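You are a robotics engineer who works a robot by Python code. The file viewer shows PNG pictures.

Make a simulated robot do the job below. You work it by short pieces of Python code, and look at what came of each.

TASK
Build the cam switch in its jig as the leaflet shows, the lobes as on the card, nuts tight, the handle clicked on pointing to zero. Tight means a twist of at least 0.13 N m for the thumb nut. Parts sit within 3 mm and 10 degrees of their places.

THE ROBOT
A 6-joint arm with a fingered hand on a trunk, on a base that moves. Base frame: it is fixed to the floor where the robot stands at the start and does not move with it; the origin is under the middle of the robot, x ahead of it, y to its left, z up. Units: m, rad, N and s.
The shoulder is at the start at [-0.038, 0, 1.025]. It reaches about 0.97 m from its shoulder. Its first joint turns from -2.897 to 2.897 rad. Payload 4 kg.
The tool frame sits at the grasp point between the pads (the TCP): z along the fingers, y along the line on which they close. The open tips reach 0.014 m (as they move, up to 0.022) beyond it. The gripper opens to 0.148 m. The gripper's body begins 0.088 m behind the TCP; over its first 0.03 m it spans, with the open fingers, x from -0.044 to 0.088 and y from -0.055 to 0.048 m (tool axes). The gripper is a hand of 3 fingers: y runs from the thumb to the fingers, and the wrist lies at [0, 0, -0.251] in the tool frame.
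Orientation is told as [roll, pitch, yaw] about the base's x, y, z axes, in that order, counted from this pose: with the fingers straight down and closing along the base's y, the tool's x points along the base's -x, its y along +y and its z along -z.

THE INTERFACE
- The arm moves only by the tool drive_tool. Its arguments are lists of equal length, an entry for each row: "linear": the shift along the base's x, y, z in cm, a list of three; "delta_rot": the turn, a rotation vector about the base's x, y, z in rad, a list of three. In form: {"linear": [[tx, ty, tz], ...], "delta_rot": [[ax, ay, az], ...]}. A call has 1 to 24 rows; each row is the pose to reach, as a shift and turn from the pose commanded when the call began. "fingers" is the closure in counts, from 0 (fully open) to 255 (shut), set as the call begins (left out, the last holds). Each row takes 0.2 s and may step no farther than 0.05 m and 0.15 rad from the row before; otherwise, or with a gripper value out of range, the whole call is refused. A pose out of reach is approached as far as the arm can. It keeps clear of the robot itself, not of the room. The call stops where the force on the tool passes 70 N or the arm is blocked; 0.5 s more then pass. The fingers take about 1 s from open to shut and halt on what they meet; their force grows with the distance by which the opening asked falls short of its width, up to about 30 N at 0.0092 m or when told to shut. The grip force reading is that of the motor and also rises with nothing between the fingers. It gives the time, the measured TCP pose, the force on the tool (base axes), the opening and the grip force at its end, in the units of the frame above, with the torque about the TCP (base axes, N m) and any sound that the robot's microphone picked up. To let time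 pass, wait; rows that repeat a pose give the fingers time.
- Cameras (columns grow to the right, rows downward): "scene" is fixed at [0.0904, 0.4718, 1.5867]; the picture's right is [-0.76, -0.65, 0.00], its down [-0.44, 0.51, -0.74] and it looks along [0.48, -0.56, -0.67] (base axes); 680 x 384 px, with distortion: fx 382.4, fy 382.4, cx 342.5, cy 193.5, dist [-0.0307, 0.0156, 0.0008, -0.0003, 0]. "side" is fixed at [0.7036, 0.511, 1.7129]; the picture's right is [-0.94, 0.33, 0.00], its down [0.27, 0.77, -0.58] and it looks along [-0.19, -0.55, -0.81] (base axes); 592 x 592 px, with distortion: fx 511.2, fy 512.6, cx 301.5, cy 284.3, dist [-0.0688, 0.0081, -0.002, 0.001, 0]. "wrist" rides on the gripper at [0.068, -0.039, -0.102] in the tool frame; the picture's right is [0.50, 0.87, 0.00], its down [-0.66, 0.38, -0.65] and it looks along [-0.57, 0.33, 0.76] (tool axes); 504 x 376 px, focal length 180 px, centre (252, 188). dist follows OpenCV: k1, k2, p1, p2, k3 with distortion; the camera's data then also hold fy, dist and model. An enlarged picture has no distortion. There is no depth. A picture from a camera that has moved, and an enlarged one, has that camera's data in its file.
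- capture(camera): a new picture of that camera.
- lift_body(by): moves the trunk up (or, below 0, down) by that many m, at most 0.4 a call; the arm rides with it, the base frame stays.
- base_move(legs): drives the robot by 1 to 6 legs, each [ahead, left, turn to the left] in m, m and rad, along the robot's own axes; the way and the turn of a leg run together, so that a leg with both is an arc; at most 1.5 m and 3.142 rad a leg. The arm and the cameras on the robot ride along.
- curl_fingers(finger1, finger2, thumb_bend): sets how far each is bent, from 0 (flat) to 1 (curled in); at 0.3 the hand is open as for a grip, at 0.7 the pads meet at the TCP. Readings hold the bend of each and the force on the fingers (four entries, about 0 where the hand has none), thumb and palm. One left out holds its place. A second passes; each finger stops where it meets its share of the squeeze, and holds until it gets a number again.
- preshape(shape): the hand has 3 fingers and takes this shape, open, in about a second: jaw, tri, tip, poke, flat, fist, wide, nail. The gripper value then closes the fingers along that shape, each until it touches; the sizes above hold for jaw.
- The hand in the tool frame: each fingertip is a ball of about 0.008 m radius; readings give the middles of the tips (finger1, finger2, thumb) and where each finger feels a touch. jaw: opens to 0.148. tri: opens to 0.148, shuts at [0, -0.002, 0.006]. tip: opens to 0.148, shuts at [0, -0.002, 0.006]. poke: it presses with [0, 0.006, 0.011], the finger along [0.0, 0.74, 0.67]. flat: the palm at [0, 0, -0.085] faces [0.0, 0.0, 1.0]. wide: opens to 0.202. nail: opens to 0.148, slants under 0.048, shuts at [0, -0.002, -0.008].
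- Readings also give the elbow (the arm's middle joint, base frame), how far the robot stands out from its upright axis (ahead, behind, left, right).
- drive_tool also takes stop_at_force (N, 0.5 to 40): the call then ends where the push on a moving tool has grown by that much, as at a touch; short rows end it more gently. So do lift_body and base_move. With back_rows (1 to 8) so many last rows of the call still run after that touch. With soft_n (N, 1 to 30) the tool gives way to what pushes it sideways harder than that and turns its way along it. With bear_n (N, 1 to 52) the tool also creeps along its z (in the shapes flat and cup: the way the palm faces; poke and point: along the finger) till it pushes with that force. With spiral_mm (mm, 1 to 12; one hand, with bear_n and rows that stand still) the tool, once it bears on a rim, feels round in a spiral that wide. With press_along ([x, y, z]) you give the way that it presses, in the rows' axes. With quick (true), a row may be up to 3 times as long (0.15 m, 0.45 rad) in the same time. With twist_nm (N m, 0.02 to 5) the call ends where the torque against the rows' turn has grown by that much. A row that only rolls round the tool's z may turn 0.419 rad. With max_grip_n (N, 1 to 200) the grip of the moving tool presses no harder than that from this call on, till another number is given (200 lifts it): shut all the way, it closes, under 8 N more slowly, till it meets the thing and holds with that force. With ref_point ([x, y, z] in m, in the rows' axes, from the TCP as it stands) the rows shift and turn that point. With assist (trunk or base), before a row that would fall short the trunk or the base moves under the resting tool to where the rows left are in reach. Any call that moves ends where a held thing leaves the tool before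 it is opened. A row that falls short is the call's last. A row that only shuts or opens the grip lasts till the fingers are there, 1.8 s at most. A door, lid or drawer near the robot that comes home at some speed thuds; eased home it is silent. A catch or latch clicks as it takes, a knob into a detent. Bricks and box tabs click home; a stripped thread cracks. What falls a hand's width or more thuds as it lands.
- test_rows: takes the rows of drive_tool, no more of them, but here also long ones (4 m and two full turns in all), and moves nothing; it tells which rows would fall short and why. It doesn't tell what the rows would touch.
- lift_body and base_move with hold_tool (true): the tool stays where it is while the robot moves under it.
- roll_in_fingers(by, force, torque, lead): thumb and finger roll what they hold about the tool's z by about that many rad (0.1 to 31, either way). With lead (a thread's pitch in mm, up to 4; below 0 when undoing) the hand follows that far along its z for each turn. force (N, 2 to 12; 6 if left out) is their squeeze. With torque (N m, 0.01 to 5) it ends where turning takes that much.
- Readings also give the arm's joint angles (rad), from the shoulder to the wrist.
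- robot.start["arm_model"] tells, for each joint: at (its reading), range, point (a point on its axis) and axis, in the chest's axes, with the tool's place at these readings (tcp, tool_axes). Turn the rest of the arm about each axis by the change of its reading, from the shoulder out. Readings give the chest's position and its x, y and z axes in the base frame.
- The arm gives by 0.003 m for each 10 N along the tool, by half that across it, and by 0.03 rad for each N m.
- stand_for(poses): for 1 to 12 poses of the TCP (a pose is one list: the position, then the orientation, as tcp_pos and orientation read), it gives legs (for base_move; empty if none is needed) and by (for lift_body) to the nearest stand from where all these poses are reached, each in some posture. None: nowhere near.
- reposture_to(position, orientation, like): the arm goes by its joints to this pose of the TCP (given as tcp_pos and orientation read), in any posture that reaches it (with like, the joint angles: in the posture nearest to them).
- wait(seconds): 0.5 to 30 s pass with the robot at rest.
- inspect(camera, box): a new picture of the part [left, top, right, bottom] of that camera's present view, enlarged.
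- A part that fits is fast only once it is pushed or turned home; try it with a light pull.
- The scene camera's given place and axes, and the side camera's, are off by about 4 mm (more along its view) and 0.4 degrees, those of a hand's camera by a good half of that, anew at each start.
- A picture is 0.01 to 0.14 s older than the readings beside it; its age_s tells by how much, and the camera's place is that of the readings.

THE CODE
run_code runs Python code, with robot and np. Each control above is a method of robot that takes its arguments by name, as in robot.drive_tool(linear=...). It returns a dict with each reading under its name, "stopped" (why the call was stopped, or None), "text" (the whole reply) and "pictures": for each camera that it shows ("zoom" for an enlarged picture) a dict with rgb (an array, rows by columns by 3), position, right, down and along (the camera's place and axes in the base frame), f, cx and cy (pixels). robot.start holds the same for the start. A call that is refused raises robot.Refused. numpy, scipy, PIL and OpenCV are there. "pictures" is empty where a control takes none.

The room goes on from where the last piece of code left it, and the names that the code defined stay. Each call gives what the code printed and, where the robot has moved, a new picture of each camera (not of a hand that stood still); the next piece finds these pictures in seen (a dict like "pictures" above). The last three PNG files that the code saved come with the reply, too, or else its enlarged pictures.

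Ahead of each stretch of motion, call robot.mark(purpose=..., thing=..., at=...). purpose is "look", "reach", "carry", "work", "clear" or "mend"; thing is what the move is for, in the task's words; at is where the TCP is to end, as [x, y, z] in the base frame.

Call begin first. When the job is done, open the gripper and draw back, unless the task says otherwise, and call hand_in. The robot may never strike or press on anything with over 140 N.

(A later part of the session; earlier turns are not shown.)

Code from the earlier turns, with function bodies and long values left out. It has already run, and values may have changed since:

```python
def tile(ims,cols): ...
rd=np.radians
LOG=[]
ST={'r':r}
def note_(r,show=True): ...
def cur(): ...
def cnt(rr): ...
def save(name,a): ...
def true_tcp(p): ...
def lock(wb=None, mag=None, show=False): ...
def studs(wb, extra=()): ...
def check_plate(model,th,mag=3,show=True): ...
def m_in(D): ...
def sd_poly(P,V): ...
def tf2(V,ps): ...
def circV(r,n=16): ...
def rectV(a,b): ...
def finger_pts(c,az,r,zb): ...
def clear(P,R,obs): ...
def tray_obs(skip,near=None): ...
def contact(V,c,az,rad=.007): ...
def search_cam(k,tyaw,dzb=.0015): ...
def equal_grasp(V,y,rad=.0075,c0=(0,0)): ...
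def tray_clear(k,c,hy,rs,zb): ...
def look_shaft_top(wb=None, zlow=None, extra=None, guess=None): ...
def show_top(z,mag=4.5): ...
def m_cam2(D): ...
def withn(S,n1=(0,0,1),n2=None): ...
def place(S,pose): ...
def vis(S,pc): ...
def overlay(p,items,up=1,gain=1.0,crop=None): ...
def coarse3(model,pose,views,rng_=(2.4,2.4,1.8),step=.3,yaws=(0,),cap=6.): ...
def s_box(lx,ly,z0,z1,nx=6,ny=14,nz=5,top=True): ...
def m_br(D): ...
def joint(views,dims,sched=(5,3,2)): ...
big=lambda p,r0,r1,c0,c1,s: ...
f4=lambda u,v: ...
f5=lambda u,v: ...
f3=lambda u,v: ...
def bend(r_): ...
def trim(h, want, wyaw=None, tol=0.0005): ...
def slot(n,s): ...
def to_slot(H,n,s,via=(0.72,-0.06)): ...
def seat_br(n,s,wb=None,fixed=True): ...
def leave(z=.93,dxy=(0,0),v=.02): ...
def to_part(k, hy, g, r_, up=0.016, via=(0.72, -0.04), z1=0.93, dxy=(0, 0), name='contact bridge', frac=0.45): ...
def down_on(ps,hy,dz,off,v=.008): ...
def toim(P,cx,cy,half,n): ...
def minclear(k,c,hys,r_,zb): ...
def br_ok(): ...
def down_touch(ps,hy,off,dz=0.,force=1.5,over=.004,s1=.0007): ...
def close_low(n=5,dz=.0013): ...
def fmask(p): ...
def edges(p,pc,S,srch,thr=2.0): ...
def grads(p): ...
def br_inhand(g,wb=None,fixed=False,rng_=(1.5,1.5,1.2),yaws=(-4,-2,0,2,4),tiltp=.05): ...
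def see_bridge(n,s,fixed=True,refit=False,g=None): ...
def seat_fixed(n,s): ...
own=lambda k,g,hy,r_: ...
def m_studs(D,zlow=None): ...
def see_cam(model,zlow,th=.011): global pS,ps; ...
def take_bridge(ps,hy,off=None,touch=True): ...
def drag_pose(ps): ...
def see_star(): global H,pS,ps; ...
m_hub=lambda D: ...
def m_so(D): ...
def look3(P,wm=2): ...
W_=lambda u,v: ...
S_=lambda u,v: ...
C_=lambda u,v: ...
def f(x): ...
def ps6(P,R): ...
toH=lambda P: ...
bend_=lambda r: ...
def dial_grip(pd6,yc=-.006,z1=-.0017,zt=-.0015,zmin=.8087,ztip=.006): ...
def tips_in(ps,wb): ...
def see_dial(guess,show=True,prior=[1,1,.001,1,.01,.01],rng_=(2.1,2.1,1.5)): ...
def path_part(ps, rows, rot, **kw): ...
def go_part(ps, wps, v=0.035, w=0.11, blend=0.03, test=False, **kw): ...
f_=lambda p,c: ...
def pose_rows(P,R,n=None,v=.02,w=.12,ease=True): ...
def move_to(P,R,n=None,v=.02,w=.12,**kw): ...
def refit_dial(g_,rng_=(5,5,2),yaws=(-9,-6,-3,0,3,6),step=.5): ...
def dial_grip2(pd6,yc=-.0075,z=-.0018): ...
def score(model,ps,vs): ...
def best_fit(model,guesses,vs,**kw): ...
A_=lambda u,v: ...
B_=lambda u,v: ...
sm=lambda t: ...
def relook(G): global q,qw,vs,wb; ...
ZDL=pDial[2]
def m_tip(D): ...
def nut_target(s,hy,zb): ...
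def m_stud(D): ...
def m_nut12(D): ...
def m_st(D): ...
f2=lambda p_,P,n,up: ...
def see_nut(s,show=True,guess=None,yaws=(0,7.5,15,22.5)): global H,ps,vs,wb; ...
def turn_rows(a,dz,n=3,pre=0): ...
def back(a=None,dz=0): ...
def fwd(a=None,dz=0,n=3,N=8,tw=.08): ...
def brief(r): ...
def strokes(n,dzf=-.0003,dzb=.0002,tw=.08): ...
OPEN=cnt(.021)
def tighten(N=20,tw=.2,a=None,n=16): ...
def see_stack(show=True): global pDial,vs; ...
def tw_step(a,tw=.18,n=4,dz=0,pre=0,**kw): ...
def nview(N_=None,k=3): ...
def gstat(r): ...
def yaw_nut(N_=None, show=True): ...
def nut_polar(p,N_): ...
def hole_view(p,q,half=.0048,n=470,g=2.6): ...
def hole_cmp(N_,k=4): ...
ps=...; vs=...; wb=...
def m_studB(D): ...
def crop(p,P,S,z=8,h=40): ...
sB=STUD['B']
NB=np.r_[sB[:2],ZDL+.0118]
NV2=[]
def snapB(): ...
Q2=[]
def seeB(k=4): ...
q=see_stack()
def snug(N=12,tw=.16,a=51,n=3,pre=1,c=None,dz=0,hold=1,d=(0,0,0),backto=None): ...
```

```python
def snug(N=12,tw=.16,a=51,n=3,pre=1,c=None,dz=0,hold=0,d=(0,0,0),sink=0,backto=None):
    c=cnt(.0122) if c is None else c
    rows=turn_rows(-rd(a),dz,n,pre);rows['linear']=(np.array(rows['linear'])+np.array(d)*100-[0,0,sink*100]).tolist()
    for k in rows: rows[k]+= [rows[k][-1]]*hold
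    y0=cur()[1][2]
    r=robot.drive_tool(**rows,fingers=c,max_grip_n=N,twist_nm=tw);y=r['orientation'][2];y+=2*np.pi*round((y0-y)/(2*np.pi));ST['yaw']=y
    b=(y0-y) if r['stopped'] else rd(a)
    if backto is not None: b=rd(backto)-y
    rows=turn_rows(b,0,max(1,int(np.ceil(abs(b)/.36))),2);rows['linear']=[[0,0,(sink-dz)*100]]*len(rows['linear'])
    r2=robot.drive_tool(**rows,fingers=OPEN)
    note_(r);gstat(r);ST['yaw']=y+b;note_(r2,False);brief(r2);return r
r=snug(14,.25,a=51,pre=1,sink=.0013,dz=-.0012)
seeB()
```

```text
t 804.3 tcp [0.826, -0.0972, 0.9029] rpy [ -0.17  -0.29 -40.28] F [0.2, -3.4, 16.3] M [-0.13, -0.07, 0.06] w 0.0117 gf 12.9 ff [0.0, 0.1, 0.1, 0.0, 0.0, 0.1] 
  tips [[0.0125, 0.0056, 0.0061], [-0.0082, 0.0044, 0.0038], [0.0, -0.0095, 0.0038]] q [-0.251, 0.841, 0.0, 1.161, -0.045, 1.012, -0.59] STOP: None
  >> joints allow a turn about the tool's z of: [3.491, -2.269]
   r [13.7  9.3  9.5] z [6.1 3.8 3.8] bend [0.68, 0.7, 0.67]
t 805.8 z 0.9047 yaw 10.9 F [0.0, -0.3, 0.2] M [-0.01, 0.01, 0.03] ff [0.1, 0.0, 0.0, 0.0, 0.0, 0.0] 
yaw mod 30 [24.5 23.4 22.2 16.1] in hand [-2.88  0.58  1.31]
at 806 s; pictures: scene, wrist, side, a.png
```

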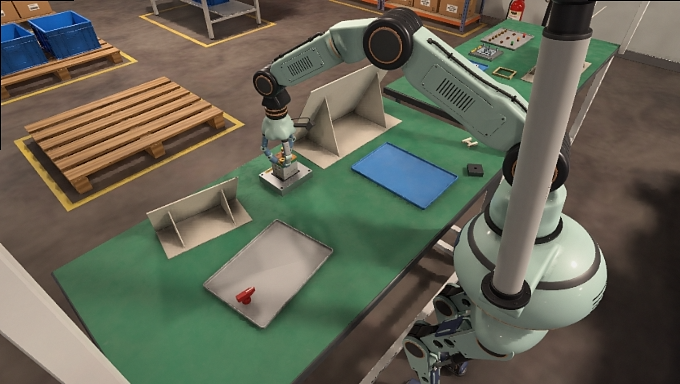

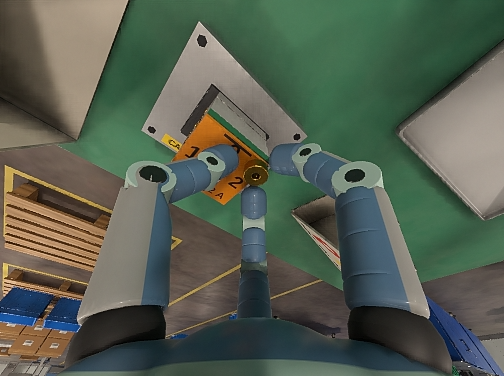

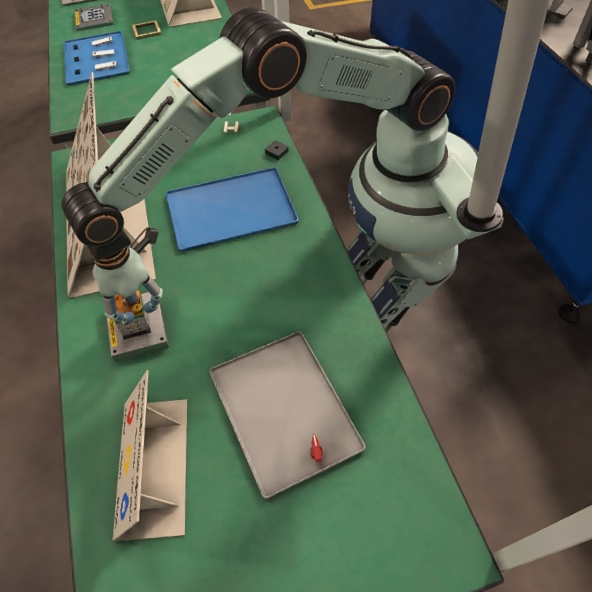

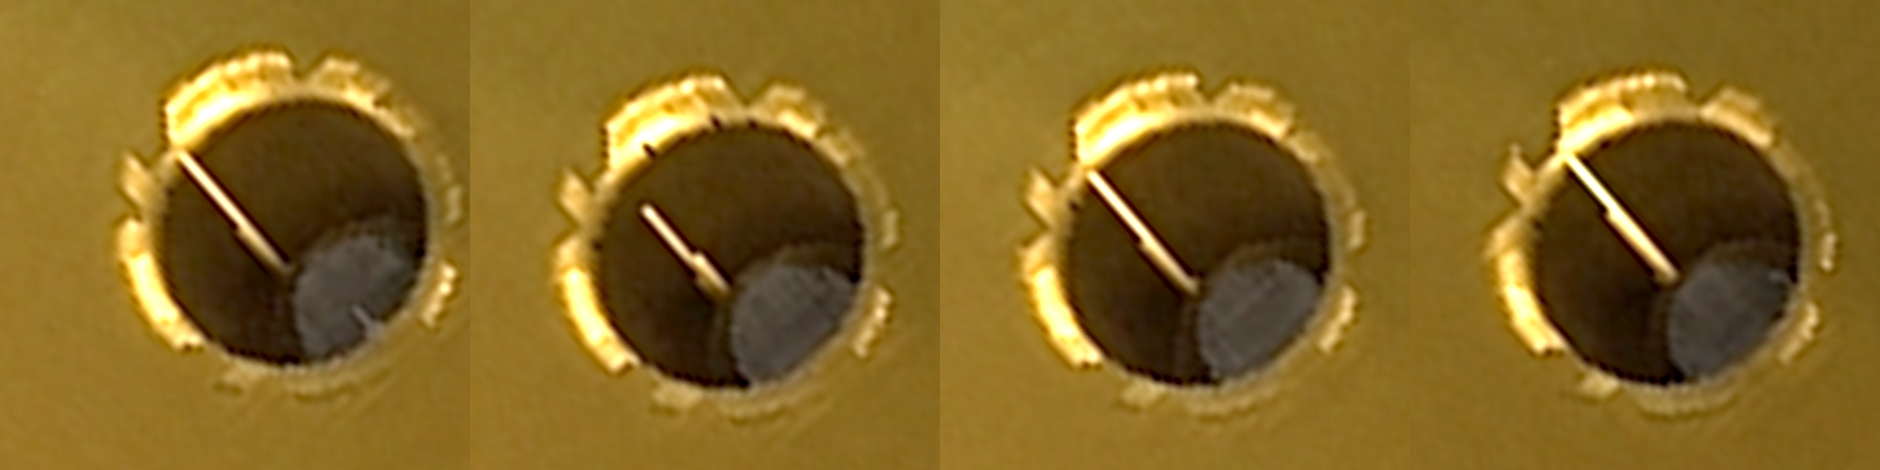

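```python
def flick(N=15,c=None,a=45,pre=2,n=1,hold=1,sink=.0004,d=(0,0),tw=None):
    c=cnt(.012) if c is None else c
    u=[0]*pre+[(i+1)/n for i in range(n)]+[1]*hold
    lin=[[d[0]*100,d[1]*100,-sink*100*min(1,(i+1)/max(pre,1))] for i in range(len(u))];rot=[[0,0,-rd(a)*x] for x in u]
    y0=cur()[1][2];kw={} if tw is None else dict(twist_nm=tw)
    if rd(a)/n>.41: kw['quick']=True
    r=robot.drive_tool(linear=lin,delta_rot=rot,fingers=c,max_grip_n=N,**kw);y=r['orientation'][2];y+=2*np.pi*round((y0-y)/(2*np.pi))
    b=(y0-y) if r['stopped'] else rd(a);m=max(1,int(np.ceil(abs(b)/.36)))
    r2=robot.drive_tool(linear=[[0,0,0]]+[[0,0,sink*100]]*m,delta_rot=[[0,0,0]]+[[0,0,b*(i+1)/m] for i in range(m)],fingers=OPEN)
    note_(r);gstat(r);ST['yaw']=y0;note_(r2,False);brief(r2);return r
try:
    r=flick(15,a=45,pre=3,n=1,hold=1)
except robot.Refused as e:
    print(e);r=flick(15,a=47,pre=3,n=2,hold=0)
seeB()
```

```text
row 4 steps farther than a row can; nothing moved
t 807.7 tcp [0.8247, -0.0972, 0.9033] rpy [ -0.29  -0.17 -36.84] F [-2.2, -1.1, 0.2] M [0.02, -0.05, 0.06] w 0.0084 gf 1.9 ff [3.8, 1.8, 0.1, 0.1, 1.6, 0.0] 
  tips [[0.0113, 0.0028, 0.0043], [-0.0112, 0.0043, 0.0054], [-0.0001, -0.0086, 0.0049]] q [-0.253, 0.84, 0.0, 1.162, -0.047, 1.014, -0.651] STOP: None
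  >> touch: [[0.0093, 0.0027, 0.0053], [-0.0072, 0.0043, 0.0045], [0.0007, -0.0062, 0.0051]] | joints allow a turn about the tool's z of: [3.665, -2.269]
   r [11.6 12.   8.6] z [4.3 5.4 4.9] bend [0.68, 0.68, 0.68]
t 809.7 z 0.9031 yaw 10.8 F [-0.4, -0.3, 0.6] M [-0.04, 0.04, -0.02] ff [0.0, 0.0, 0.1, 0.0, 0.1, 0.1] 
yaw mod 30 [23.4 22.2 16.1 20.6] in hand [-1.99  0.63  1.1 ]
at 810 s; pictures: scene, wrist, side, a.png
```

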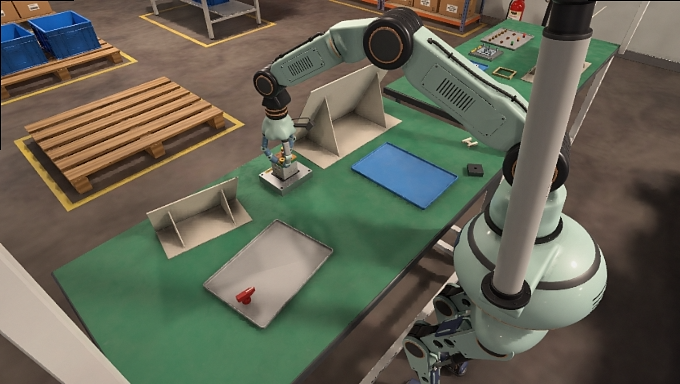

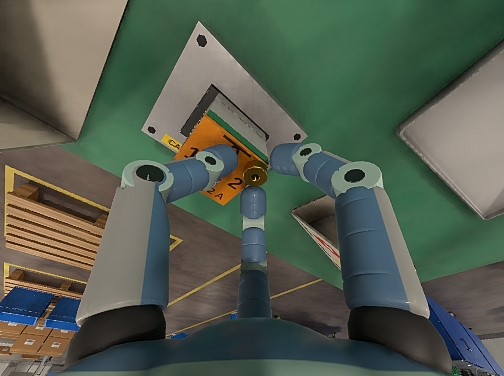

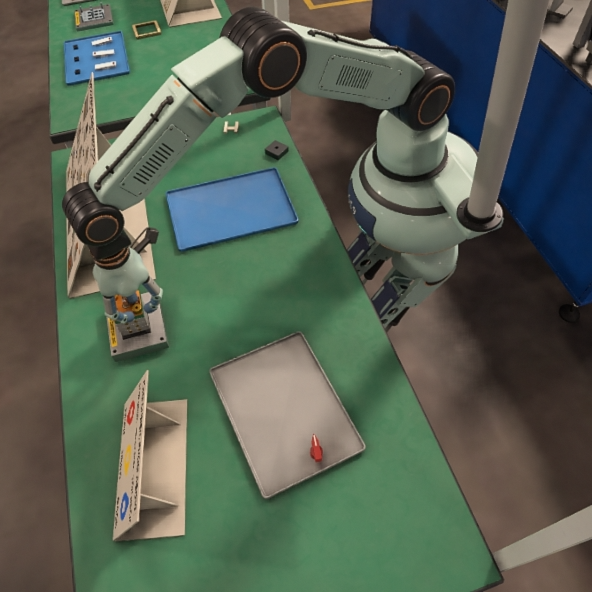

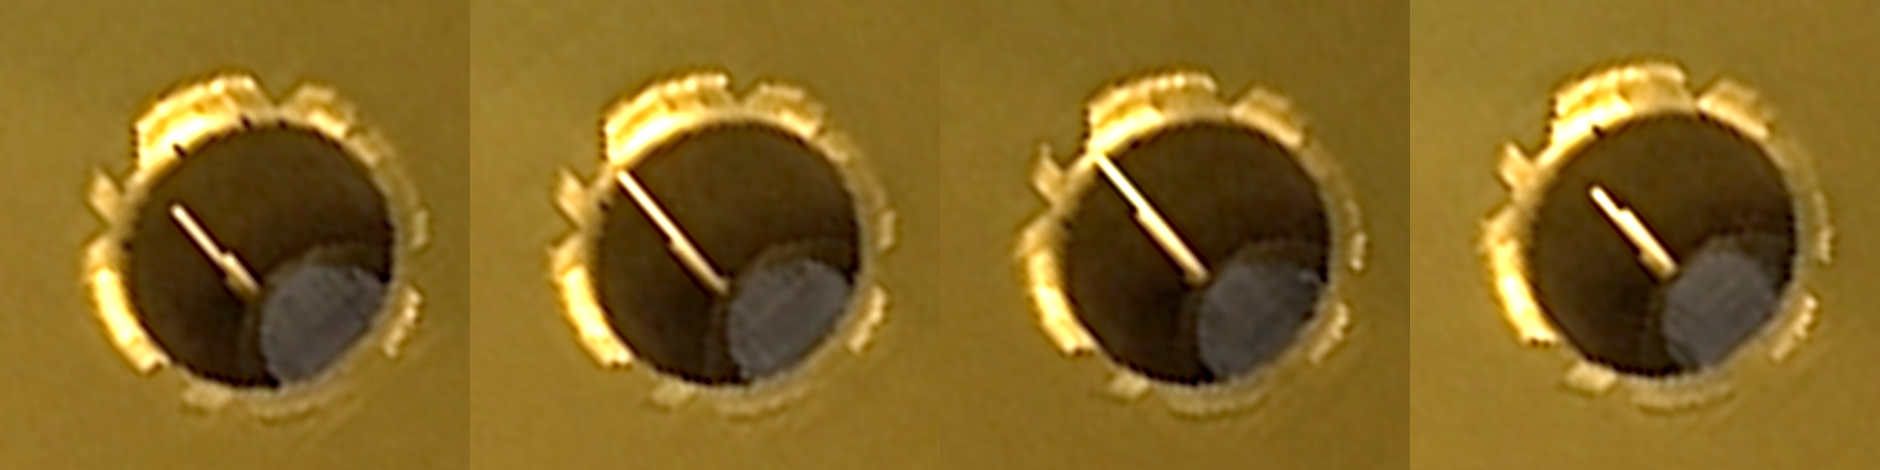

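```python
def rmean(r):
    T=np.array(r['fingertips']);return np.hypot(T[:,0],T[:,1]).mean()*1e3
def line(tag,r): print(tag,'t',r['clock'],'F',r['contact_force'],'Mz',r['moment'][2],'w',r['grip_width'],'gf',r['grip_force'],'ff',[r['finger forces'][i] for i in(0,1,4)],'r %.1f'%rmean(r),'z %.1f'%(np.array(r['fingertips'])[:,2].mean()*1e3),'yaw %.1f'%np.degrees(r['orientation'][2]),r['stopped'] or '')
def firm(N=12,c=None,a=48,n=6,tw=.17,d=(0,0,0),N0=6,pre=2):
    c=cnt(.0118) if c is None else c;y0=cur()[1][2];turned=0
    r=note_(robot.drive_tool(linear=[[x*100 for x in d]]*(1 if not any(d) else 4),delta_rot=[[0,0,0]]*(1 if not any(d) else 4),fingers=c,max_grip_n=N0),False);line('soft',r)
    if rmean(r)>13.0:
        r=note_(robot.drive_tool(**turn_rows(-rd(a),0,n,pre),max_grip_n=N,twist_nm=tw),False);line('turn',r)
        y=r['orientation'][2];y+=2*np.pi*round((y0-y)/(2*np.pi));turned=(y0-y) if r['stopped'] else rd(a)
    r2=robot.drive_tool(**turn_rows(turned,0,max(1,int(np.ceil(abs(turned)/.36))) if turned else 0,1),fingers=OPEN)
    ST['yaw']=y0;note_(r2,False);brief(r2);return r
r=firm(12)
seeB()
```

```text
soft t 810.7 F [0.2, -0.9, 0.6] Mz 0.01 w 0.0133 gf 5.8 ff [3.7, 3.8, 3.6] r 12.6 z 5.0 yaw 10.5 
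t 811.8 z 0.9035 yaw 10.5 F [0.4, 0.1, 0.2] M [-0.01, 0.0, 0.01] ff [0.0, 0.0, 0.1, 0.0, 0.0, 0.0] 
yaw mod 30 [22.2 16.1 20.6 10.6] in hand [-1.31  0.94  0.02]
at 812 s; pictures: scene, wrist, side, a.png
```

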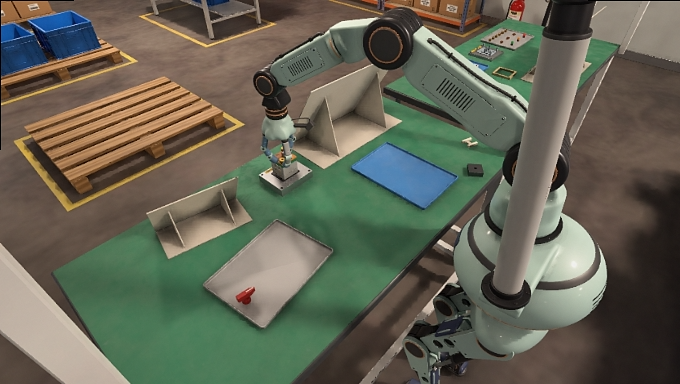

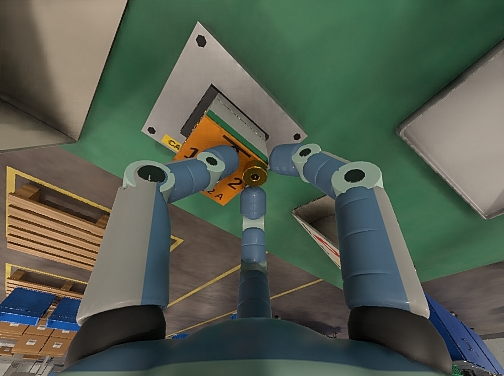

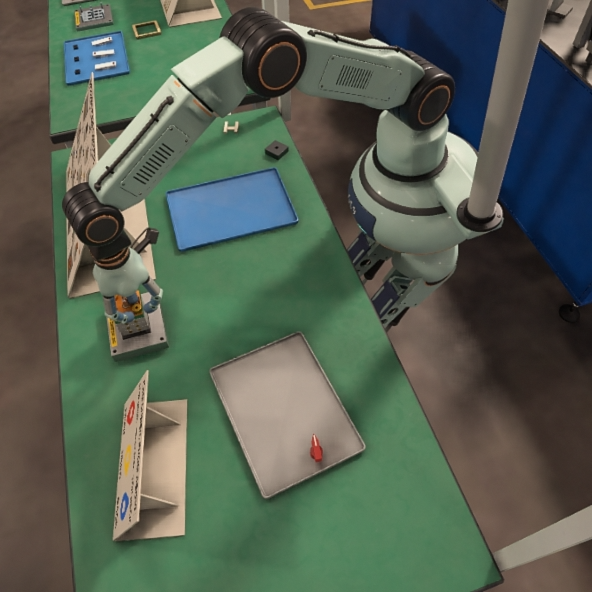

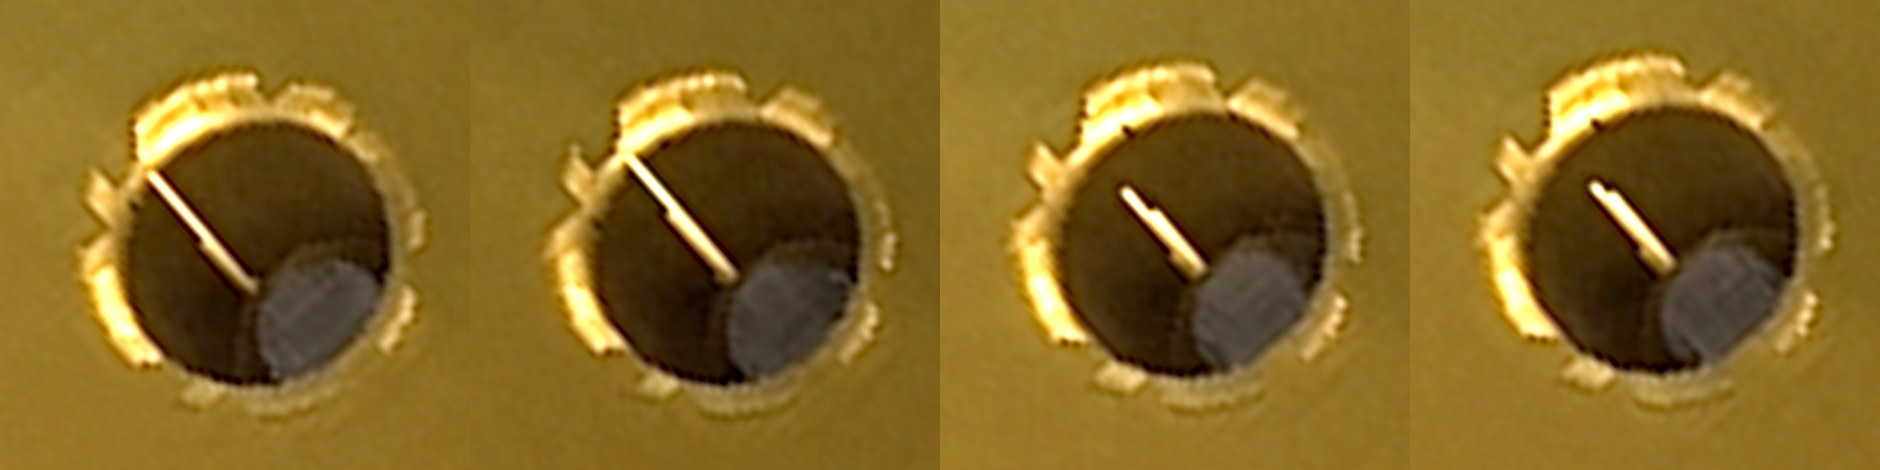

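```python
def roll(N=13,c=None,a=53,n=6,tw=.17,d=(0,0,0)):
    c=cnt(.0119) if c is None else c;y0=cur()[1][2]
    rows=turn_rows(-rd(a),0,n,0);rows['linear']=(np.array(rows['linear'])+np.array(d)*100).tolist()
    r=note_(robot.drive_tool(**rows,fingers=c,max_grip_n=N,twist_nm=tw),False);line('turn',r)
    y=r['orientation'][2];y+=2*np.pi*round((y0-y)/(2*np.pi));turned=(y0-y) if r['stopped'] else rd(a)
    r2=robot.drive_tool(**turn_rows(turned,0,max(1,int(np.ceil(abs(turned)/.36))),1),fingers=OPEN)
    ST['yaw']=y0;note_(r2,False);brief(r2);return r
def seeB(k=4):
    global ps
    see_nut(sB,guess=np.r_[sB[:2],ZDL+.012,0,0,0],show=False,yaws=(0,5,10,15,20,25));NV2.append(vs[0]);q=ps.copy();Q2.append(q)
    save('a.png',tile([hole_view(p,q,g=2.0) for p,q in zip(NV2[-k:],Q2[-k:])],4))
r=roll(13,d=(0,0,.0003))
seeB()
```

```text
turn t 813.4 F [-0.3, -0.3, -0.4] Mz 0.06 w 0.0132 gf 12.5 ff [10.1, 6.2, 8.8] r 12.1 z 4.7 yaw -42.3 
t 815.3 z 0.9035 yaw 10.9 F [0.2, -0.1, 1.2] M [0.03, 0.02, 0.0] ff [0.1, 0.0, 0.0, 0.0, 0.1, 0.1] 
lock [-0.25 -0.1  -0.38  0.09  0.22 -0.26] n 109 / 144
score 156 in hand [ 0.4   0.4  -3.33] nut top - stud tip [-0.25  0.41  3.31] top over dial 12.04 yaw mod 30 14.7 tilt [ 0.7 -1.1]
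at 815 s; pictures: scene, wrist, side, a.png
```

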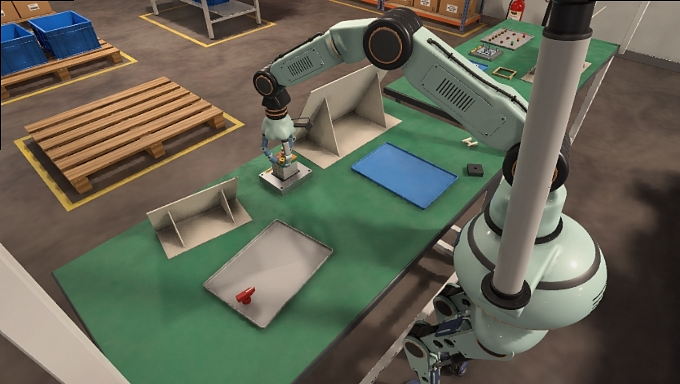

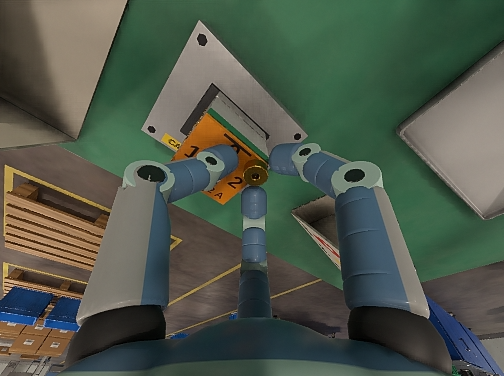

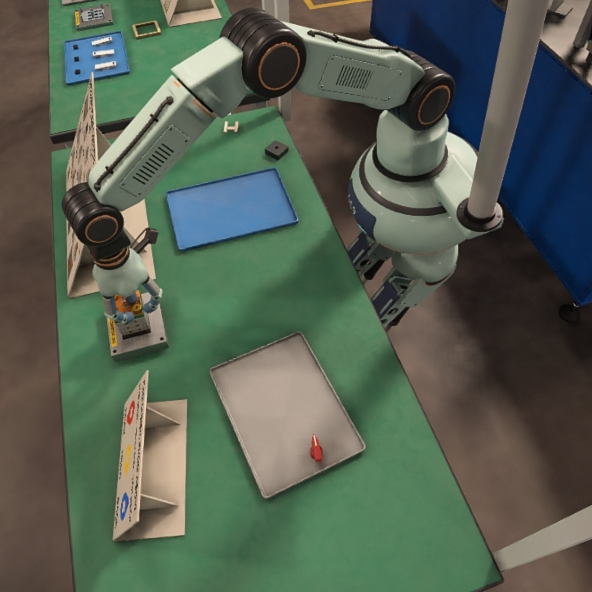

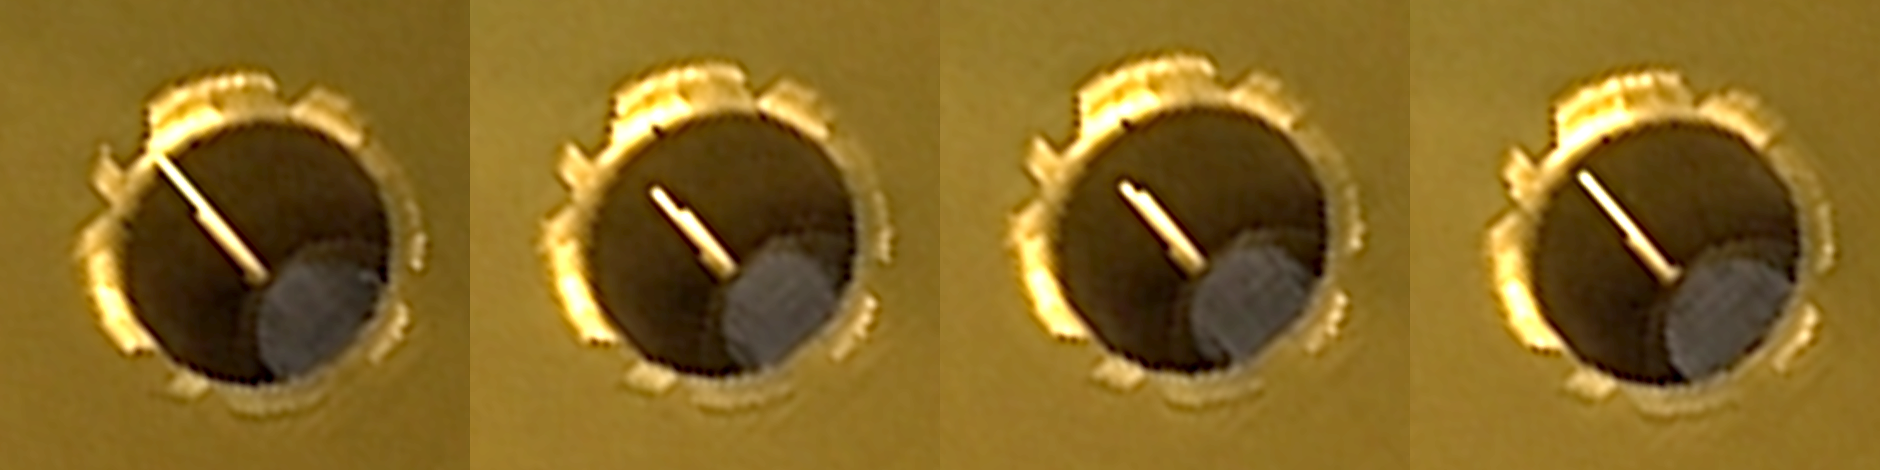

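```python
t=true_tcp(wb)['tcp_pos'];print(ps[:2]-t[:2],t[2])
def probe(N=12,tw=.135,c=None,a=51,n=3,hold=1,d=None):
    c=cnt(.0122) if c is None else c;y0=cur()[1][2]
    rows=turn_rows(-rd(a),0,n,1)
    if d is not None: rows['linear']=[[0,0,0]]+[[x*100 for x in d]]*n
    for k in rows: rows[k]+=[rows[k][-1]]*hold
    r=note_(robot.drive_tool(**rows,fingers=c,max_grip_n=N,twist_nm=tw),False);line('turn',r)
    y=r['orientation'][2];y+=2*np.pi*round((y0-y)/(2*np.pi));turned=(y0-y) if r['stopped'] else rd(a)
    r2=robot.drive_tool(**turn_rows(turned,0,max(1,int(np.ceil(abs(turned)/.36))),1),fingers=OPEN)
    ST['yaw']=y0;note_(r2,False);brief(r2);return r
r=probe(12,.135)
seeB()
```

```text
[0.00033687 0.00046193] 0.904333486929347
turn t 817.4 F [-1.0, 1.1, 0.1] Mz 0.05 w 0.0102 gf 7.1 ff [6.2, 6.0, 5.4] r 12.3 z 5.3 yaw -40.5 
t 819.3 z 0.9039 yaw 10.9 F [-0.1, -0.5, -0.1] M [0.02, 0.01, -0.01] ff [0.0, 0.1, 0.0, 0.0, 0.0, 0.1] 
lock [-0.33  0.83 -0.2   0.09  0.22 -1.63] n 31 / 144
score 122 in hand [ 1.23 -0.16 -3.99] nut top - stud tip [-0.06 -0.01  2.78] top over dial 11.52 yaw mod 30 13.6 tilt [-0.2 -1.7]
at 820 s; pictures: scene, wrist, side, a.png
```

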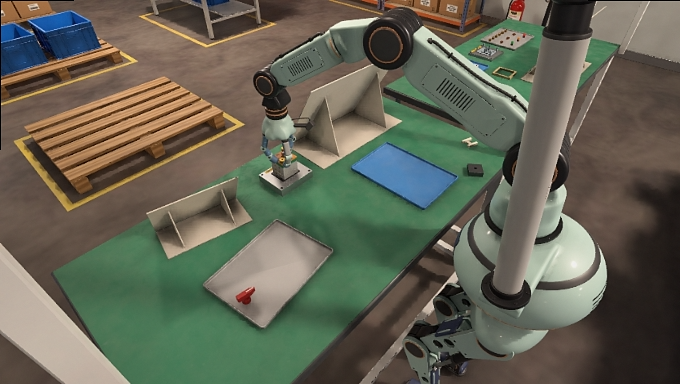

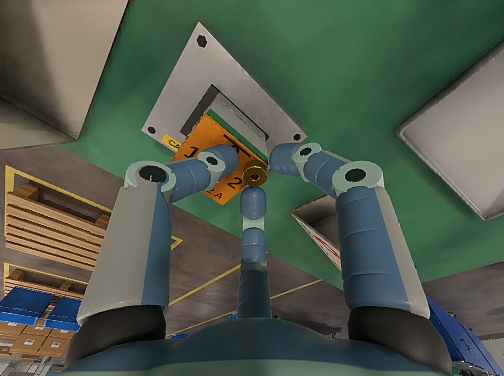

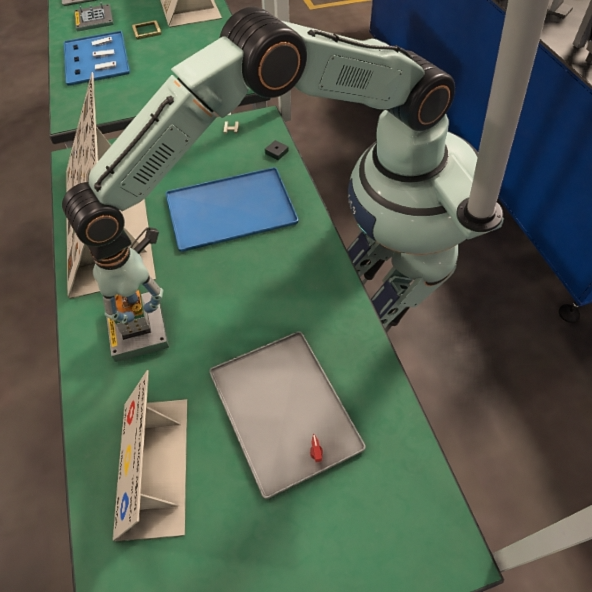

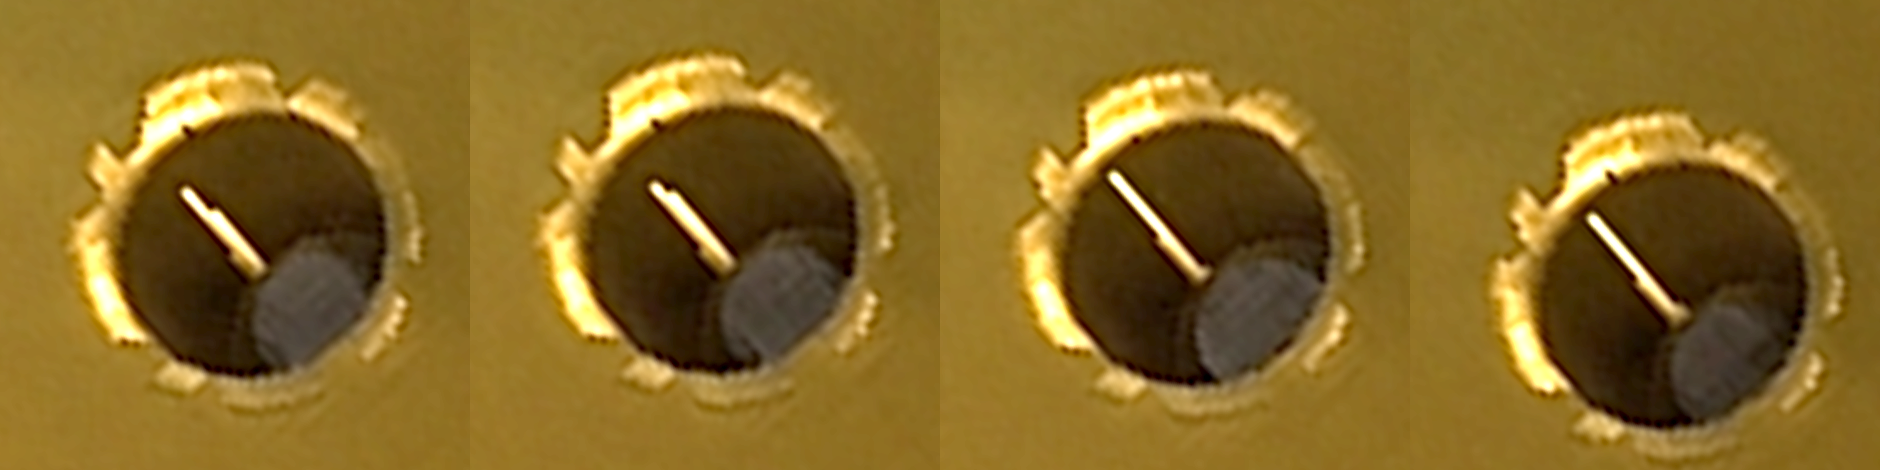

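```python
for l in LOG:
    if l['shape']!='tip' and l['shape']!='jaw':
        print(l['clock'],l['shape'],l['tcp_pos'],'w',l['grip_width'],'gf',l['grip_force'],l['finger forces'],l['fingertips'],l.get('touch'),l['bend'])
print(set(l['shape'] for l in LOG))
print(robot.start['text'][:2500])
```

```text
.57]
328.1 nail [0.6377, 0.1813, 0.827] w 0.0204 gf 4.8 [3.4, 2.9, 0.0, 0.0, 3.1, 0.0] [[0.0151, 0.0071, -0.0088], [-0.0153, 0.0075, -0.0086], [-0.0003, -0.0184, -0.0091]] [[0.0108, 0.0053, -0.0025], [-0.0095, 0.0061, -0.0019], [0.0005, -0.0138, -0.0015]] [0.71, 0.71, 0.57]
331.6 nail [0.8517, -0.1229, 0.9122] w 0.0203 gf 5.1 [3.0, 2.8, 0.0, 0.0, 4.0, 0.0] [[0.0151, 0.0074, -0.0086], [-0.0153, 0.0075, -0.0086], [-0.0004, -0.0194, -0.0083]] [[0.0107, 0.0038, -0.0016], [-0.0098, 0.006, -0.0024], [0.0008, -0.0144, -0.0004]] [0.71, 0.71, 0.57]
332.6 nail [0.8458, -0.1186, 0.9092] w 0.0198 gf 5.5 [2.5, 2.4, 0.0, 0.1, 3.5, 0.0] [[0.0151, 0.0085, -0.0089], [-0.0153, 0.007, -0.0084], [-0.0004, -0.0194, -0.0083]] [[0.0116, 0.0045, -0.0017], [-0.0104, 0.0058, -0.0013], [0.0014, -0.0135, -0.0015]] [0.71, 0.71, 0.57]
335.9 nail [0.8467, -0.119, 0.8842] w 0.0198 gf 4.6 [4.3, 3.0, 0.0, 0.1, 3.3, 0.0] [[0.015, 0.0083, -0.0085], [-0.0144, 0.0079, -0.008], [0.0006, -0.0178, -0.009]] [[0.0109, 0.0056, -0.0003], [-0.0097, 0.0052, -0.0013], [0.0004, -0.0128, -0.001]] [0.71, 0.71, 0.57]
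338.7 nail [0.8468, -0.1185, 0.9307] w 0.0376 gf 0.0 [0.0, 0.0, 0.1, 0.1, 0.0, 0.1] [[0.0227, 0.0127, -0.0077], [-0.0232, 0.0132, -0.0089], [-0.0001, -0.0267, -0.0084]] None [0.64, 0.64, 0.53]
343.2 nail [0.4753, -0.6777, 0.846] w 0.1478 gf 0.1 [0.0, 0.1, 0.0, 0.0, 0.1, 0.0] [[0.0705, 0.0412, 0.0063], [-0.0716, 0.0405, 0.0056], [-0.0004, -0.0823, 0.0058]] None [0.3, 0.3, 0.3]
354.7 fingers [0.501, -0.7023, 0.8386] w 0.0489 gf 0.0 [0.1, 0.1, 0.1, 0.0, 0.0, 0.0] [[0.04, 0.0233, 0.0052], [-0.0401, 0.0229, 0.0065], [-0.0004, -0.026, 0.0088]] None [0.49, 0.49, 0.63]
355.2 fingers [0.501, -0.7023, 0.8386] w 0.043 gf 0.0 [0.0, 0.2, 0.0, 0.1, 0.0, 0.0] [[0.04, 0.0233, 0.0052], [-0.0401, 0.0229, 0.0065], [-0.0001, -0.0196, 0.0072]] None [0.49, 0.49, 0.66]
356.7 fingers [0.5019, -0.7005, 0.8298] w 0.0382 gf 0.0 [0.0, 0.0, 0.0, 0.0, 0.0, 0.0] [[0.04, 0.0233, 0.0052], [-0.0401, 0.0229, 0.0065], [-0.0004, -0.0114, 0.0056]] None [0.49, 0.49, 0.68]
358.6 fingers [0.5008, -0.7014, 0.8203] w 0.0382 gf 0.6 [0.0, 0.9, 0.0, 0.0, 0.1, 0.1] [[0.04, 0.0233, 0.0052], [-0.0408, 0.0233, 0.0062], [-0.0004, -0.0114, 0.0056]] [None, [-0.039, 0.0279, 0.0148], None] [0.49, 0.49, 0.68]
359.3 fingers [0.5006, -0.6995, 0.8174] w 0.0382 gf 0.6 [0.0, 1.0, 0.1, 0.0, 0.1, 0.0] [[0.04, 0.0233, 0.0052], [-0.0408, 0.0233, 0.0062], [-0.0004, -0.0114, 0.0056]] [None, [-0.0412, 0.0279, 0.0143], None] [0.49, 0.49, 0.68]
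360.2 fingers [0.5008, -0.6995, 0.8173] w 0.0314 gf 0.4 [0.1, 0.2, 0.0, 0.0, 0.0, 0.0] [[0.0354, 0.0194, 0.006], [-0.0381, 0.0223, 0.0064], [0.0001, -0.0101, 0.0062]] None [0.52, 0.51, 0.69]
360.8 fingers [0.5008, -0.6996, 0.8173] w 0.0308 gf 0.0 [0.0, 0.0, 0.0, 0.1, 0.0, 0.0] [[0.0354, 0.0194, 0.006], [-0.0381, 0.0223, 0.0064], [0.0001, -0.0101, 0.0062]] None [0.53, 0.51, 0.69]
362.1 fingers [0.5007, -0.6996, 0.8174] w 0.0303 gf 2.1 [1.6, 1.8, 0.0, 0.0, 0.0, 0.1] [[0.0349, 0.0182, 0.0057], [-0.0347, 0.0203, 0.0065], [0.0001, -0.0101, 0.0062]] [[0.0278, 0.0194, 0.0058], [-0.0294, 0.0201, 0.0088], None] [0.53, 0.53, 0.69]
363.0 fingers [0.5007, -0.6996, 0.8173] w 0.0305 gf 1.6 [1.3, 1.2, 0.1, 0.0, 0.2, 0.0] [[0.0344, 0.0213, 0.0061], [-0.0347, 0.0203, 0.0065], [-0.0002, -0.0083, 0.0064]] [[0.0284, 0.0211, 0.0066], [-0.0282, 0.0202, 0.0072], None] [0.52, 0.53, 0.7]
365.2 fingers [0.4717, -0.6813, 0.8185] w 0.0306 gf 0.6 [1.2, 1.3, 0.0, 0.0, 0.1, 0.1] [[0.0344, 0.0213, 0.0061], [-0.034, 0.0198, 0.0066], [-0.0002, -0.0083, 0.0064]] [[0.0284, 0.0204, 0.0054], [-0.0281, 0.0196, 0.0069], None] [0.52, 0.53, 0.7]
368.2 fingers [0.4715, -0.6812, 0.8184] w 0.0306 gf 1.4 [1.2, 1.3, 0.0, 0.0, 0.2, 0.0] [[0.0344, 0.0213, 0.0061], [-0.034, 0.0198, 0.0066], [-0.0002, -0.0083, 0.0064]] [[0.0276, 0.0208, 0.0063], [-0.0289, 0.0197, 0.0074], None] [0.52, 0.53, 0.7]
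372.1 fingers [0.6151, -0.2713, 0.9242] w 0.0292 gf 0.1 [0.1, 0.0, 0.1, 0.0, 0.0, 0.0] [[0.034, 0.0197, 0.0061], [-0.034, 0.0198, 0.0066], [-0.0002, -0.0083, 0.0064]] None [0.53, 0.53, 0.7]
374.1 fingers [0.6174, -0.2394, 0.8446] w 0.0292 gf 0.0 [0.1, 0.0, 0.0, 0.0, 0.0, 0.0] [[0.034, 0.0197, 0.0061], [-0.034, 0.0198, 0.0066], [-0.0002, -0.0083, 0.0064]] None [0.53, 0.53, 0.7]
375.2 fingers [0.6174, -0.2393, 0.8449] w 0.0716 gf 0.1 [0.1, 0.0, 0.1, 0.1, 0.0, 0.0] [[0.0259, 0.0154, 0.0064], [-0.0257, 0.0148, 0.0061], [0.0002, -0.0681, 0.0073]] None [0.58, 0.58, 0.43]
378.2 fingers [0.6201, -0.239, 0.8171] w 0.0732 gf 0.1 [0.0, 0.2, 0.1, 0.0, 0.0, 0.1] [[0.0259, 0.0154, 0.0064], [-0.0268, 0.0165, 0.0056], [-0.0004, -0.0693, 0.0055]] None [0.58, 0.58, 0.4]
380.5 fingers [0.617, -0.2602, 0.8182] w 0.0732 gf 0.1 [0.1, 0.0, 0.1, 0.1, 0.1, 0.1] [[0.0259, 0.0154, 0.0064], [-0.0255, 0.0146, 0.0064], [-0.0004, -0.0693, 0.0055]] None [0.58, 0.58, 0.4]
382.1 fingers [0.6183, -0.2677, 0.8175] w 0.0733 gf 0.2 [0.0, 0.0, 0.0, 0.1, 0.0, 0.1] [[0.0259, 0.0154, 0.0064], [-0.0255, 0.0146, 0.0064], [-0.0004, -0.0693, 0.0055]] None [0.58, 0.58, 0.4]
384.7 fingers [0.6061, -0.2945, 0.842] w 0.0732 gf 0.0 [0.0, 0.1, 0.1, 0.0, 0.0, 0.1] [[0.0259, 0.0154, 0.0064], [-0.0255, 0.0146, 0.0064], [-0.0004, -0.0693, 0.0055]] None [0.58, 0.58, 0.4]
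385.9 fingers [0.6062, -0.2945, 0.8421] w 0.037 gf 0.0 [0.0, 0.0, 0.0, 0.0, 0.0, 0.1] [[0.0382, 0.0219, 0.0066], [-0.0395, 0.0222, 0.0054], [0.0003, -0.0116, 0.0059]] None [0.5, 0.5, 0.68]
388.2 fingers [0.6071, -0.3004, 0.8263] w 0.0356 gf 1.0 [2.2, 0.0, 0.0, 0.1, 0.0, 0.0] [[0.0383, 0.0214, 0.0059], [-0.0395, 0.0222, 0.0054], [-0.0004, -0.0111, 0.0062]] [[0.0372, 0.0265, 0.0152], None, None] [0.5, 0.5, 0.68]
388.8 fingers [0.6068, -0.3027, 0.8248] w 0.0377 gf 0.0 [0.7, 0.0, 0.0, 0.0, 0.1, 0.0] [[0.0401, 0.0226, 0.0049], [-0.0395, 0.0222, 0.0054], [-0.0004, -0.0111, 0.0062]] [[0.038, 0.0273, 0.0134], None, None] [0.5, 0.5, 0.68]
390.1 fingers [0.6067, -0.3027, 0.8246] w 0.0286 gf 0.6 [0.7, 0.6, 0.0, 0.0, 0.0, 0.0] [[0.0345, 0.0196, 0.0057], [-0.0375, 0.0208, 0.0058], [-0.0002, -0.0083, 0.0063]] [[0.0275, 0.0193, 0.0055], [-0.0296, 0.0198, 0.0057], None] [0.53, 0.52, 0.7]
391.1 fingers [0.6066, -0.3024, 0.825] w 0.0287 gf 4.3 [3.8, 3.4, 0.0, 0.0, 0.8, 0.0] [[0.0361, 0.0192, 0.0072], [-0.0324, 0.018, 0.0057], [0.0001, -0.0062, 0.0042]] [[0.0304, 0.0206, 0.0076], [-0.0261, 0.0179, 0.0064], [0.0001, 0.0007, 0.0038]] [0.52, 0.54, 0.7]
392.1 fingers [0.608, -0.3034, 0.8307] w 0.0259 gf 4.6 [4.6, 4.4, 0.0, 0.0, 0.6, 0.0] [[0.0331, 0.0194, 0.0064], [-0.0352, 0.0197, 0.0066], [0.0005, -0.0052, 0.005]] [[0.0274, 0.0195, 0.0063], [-0.0291, 0.0196, 0.0055], [0.0, 0.002, 0.0048]] [0.54, 0.53, 0.7]
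394.1 fingers [0.608, -0.3033, 0.8307] w 0.0273 gf 1.9 [1.5, 1.8, 0.0, 0.1, 0.9, 0.0] [[0.0344, 0.0195, 0.0071], [-0.0356, 0.0171, 0.0065], [0.0005, -0.0052, 0.005]] [[0.0281, 0.0204, 0.0068], [-0.0278, 0.0178, 0.0072], [0.0, 0.0016, 0.0056]] [0.53, 0.53, 0.72]
402.7 fingers [0.7058, -0.3354, 0.8157] w 0.0283 gf 1.1 [0.0, 0.0, 0.0, 0.0, 1.4, 0.1] [[0.0377, 0.0198, 0.0057], [-0.0385, 0.0175, 0.0065], [0.0006, -0.0021, 0.0028]] [None, None, [0.0049, -0.0021, 0.0121]] [0.52, 0.51, 0.73]
404.0 fingers [0.7062, -0.3367, 0.8387] w 0.0303 gf 0.0 [0.1, 0.1, 0.0, 0.0, 0.1, 0.1] [[0.037, 0.0205, 0.0064], [-0.0366, 0.0211, 0.0062], [0.0003, -0.0048, 0.0038]] None [0.51, 0.51, 0.72]
{'jaw', 'fingers', 'tip', 'nail'}
clock: 0.0
tcp_pos: [0.2662, -0.3283, 1.1237]
orientation: [0.0, 0.001, -0.002]
contact_force: [-0.2, -0.7, -0.8]
moment: [0.02, 0.01, 0.01]
grip_width: 0.1479
grip_force: 0.2
shape: jaw
bend: [0.3, 0.3, 0.3]
finger forces: [0.1, 0.0, 0.0, 0.0, 0.0, 0.1]
fingertips: [[0.0714, 0.0407, 0.0057], [-0.0709, 0.0416, 0.0065], [0.0, -0.0818, 0.0062]]
joint angles: [0.953, 0.049, 0.0, 1.553, 0.155, 1.431, -2.538]
elbow: [0.0638, -0.0461, 1.3825]
trunk travel left (down, up): [-0.175, 0.142]
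robot x, y, heading: [-0.0033, 0.0004, 0.0]
stands out: [0.349, 0.313, 0.36, 0.419]
chest position: [-0.068, -0.0004, 1.0297]
chest axes: [[0.9823, 0.0, -0.1875], [0.0, 1.0, 0.0], [0.1875, 0.0, 0.9823]]
at 820 s; pictures: none, as the robot has not moved
```

```python
wb,pj=lock();t=true_tcp(wb)['tcp_pos'];print(t)
robot.mark(purpose="work",thing="second thumb nut",at=[float(sB[0]),float(sB[1]),0.912])
dxy=np.array([.8261,-.0975])-t[:2];dxy=np.clip(dxy,-.001,.001)
up=.9185-t[2]
r=note_(robot.drive_tool(linear=[[dxy[0]*100*u,dxy[1]*100*u,up*100*u] for u in (.35,.75,1)],delta_rot=[[0,0,0]]*3),False);line('up',r)
r=note_(robot.drive_tool(linear=[[0,0,0],[0,0,-.1],[0,0,-.2]],delta_rot=[[0,0,0]]*3,fingers=cnt(.0108),max_grip_n=8),False);line('shut',r);print(r['tcp_pos'])
r=note_(robot.drive_tool(linear=[[0,0,0]]*6,delta_rot=[[0,0,0]]*6,bear_n=12));gstat(r)
vs=look3(NB,3)
```

```text
lock [1.09 0.88 0.03 0.05 0.25 0.12] n 106 / 144
[ 0.82498551 -0.09779454  0.90448145]
up t 824.9 F [-0.5, 0.1, 0.1] Mz 0.01 w 0.0264 gf 0.0 ff [0.0, 0.0, 0.1] r 20.8 z 6.2 yaw 10.8 
shut t 826.3 F [1.1, 0.3, 0.8] Mz -0.02 w 0.006 gf 0.0 ff [0.0, 0.0, 0.1] r 11.2 z 6.3 yaw 10.8 
[0.8269, -0.0966, 0.9167]
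t 828.0 tcp [0.8244, -0.096, 0.9152] rpy [-0.06 -0.23 10.71] F [-3.3, 1.7, 14.2] M [0.08, 0.15, 0.0] w 0.0056 gf 0.0 ff [14.5, 0.0, 0.1, 0.0, 0.0, 0.1] 
  tips [[0.0075, 0.0048, 0.0055], [-0.0096, 0.0063, 0.0062], [0.0003, -0.0113, 0.0067]] q [-0.253, 0.827, 0.0, 1.152, -0.04, 1.03, -1.485] STOP: None
  >> mean force: [-3.32, 1.38, 10.92] | touch: [[0.0074, 0.0031, 0.0138], -, -] | joints allow a turn about the tool's z of: [4.363, -1.396]
   r [ 8.9 11.5 11.3] z [5.5 6.2 6.7] bend [0.69, 0.69, 0.68]
at 828 s; pictures: scene, wrist, side, a.png, b.png
```

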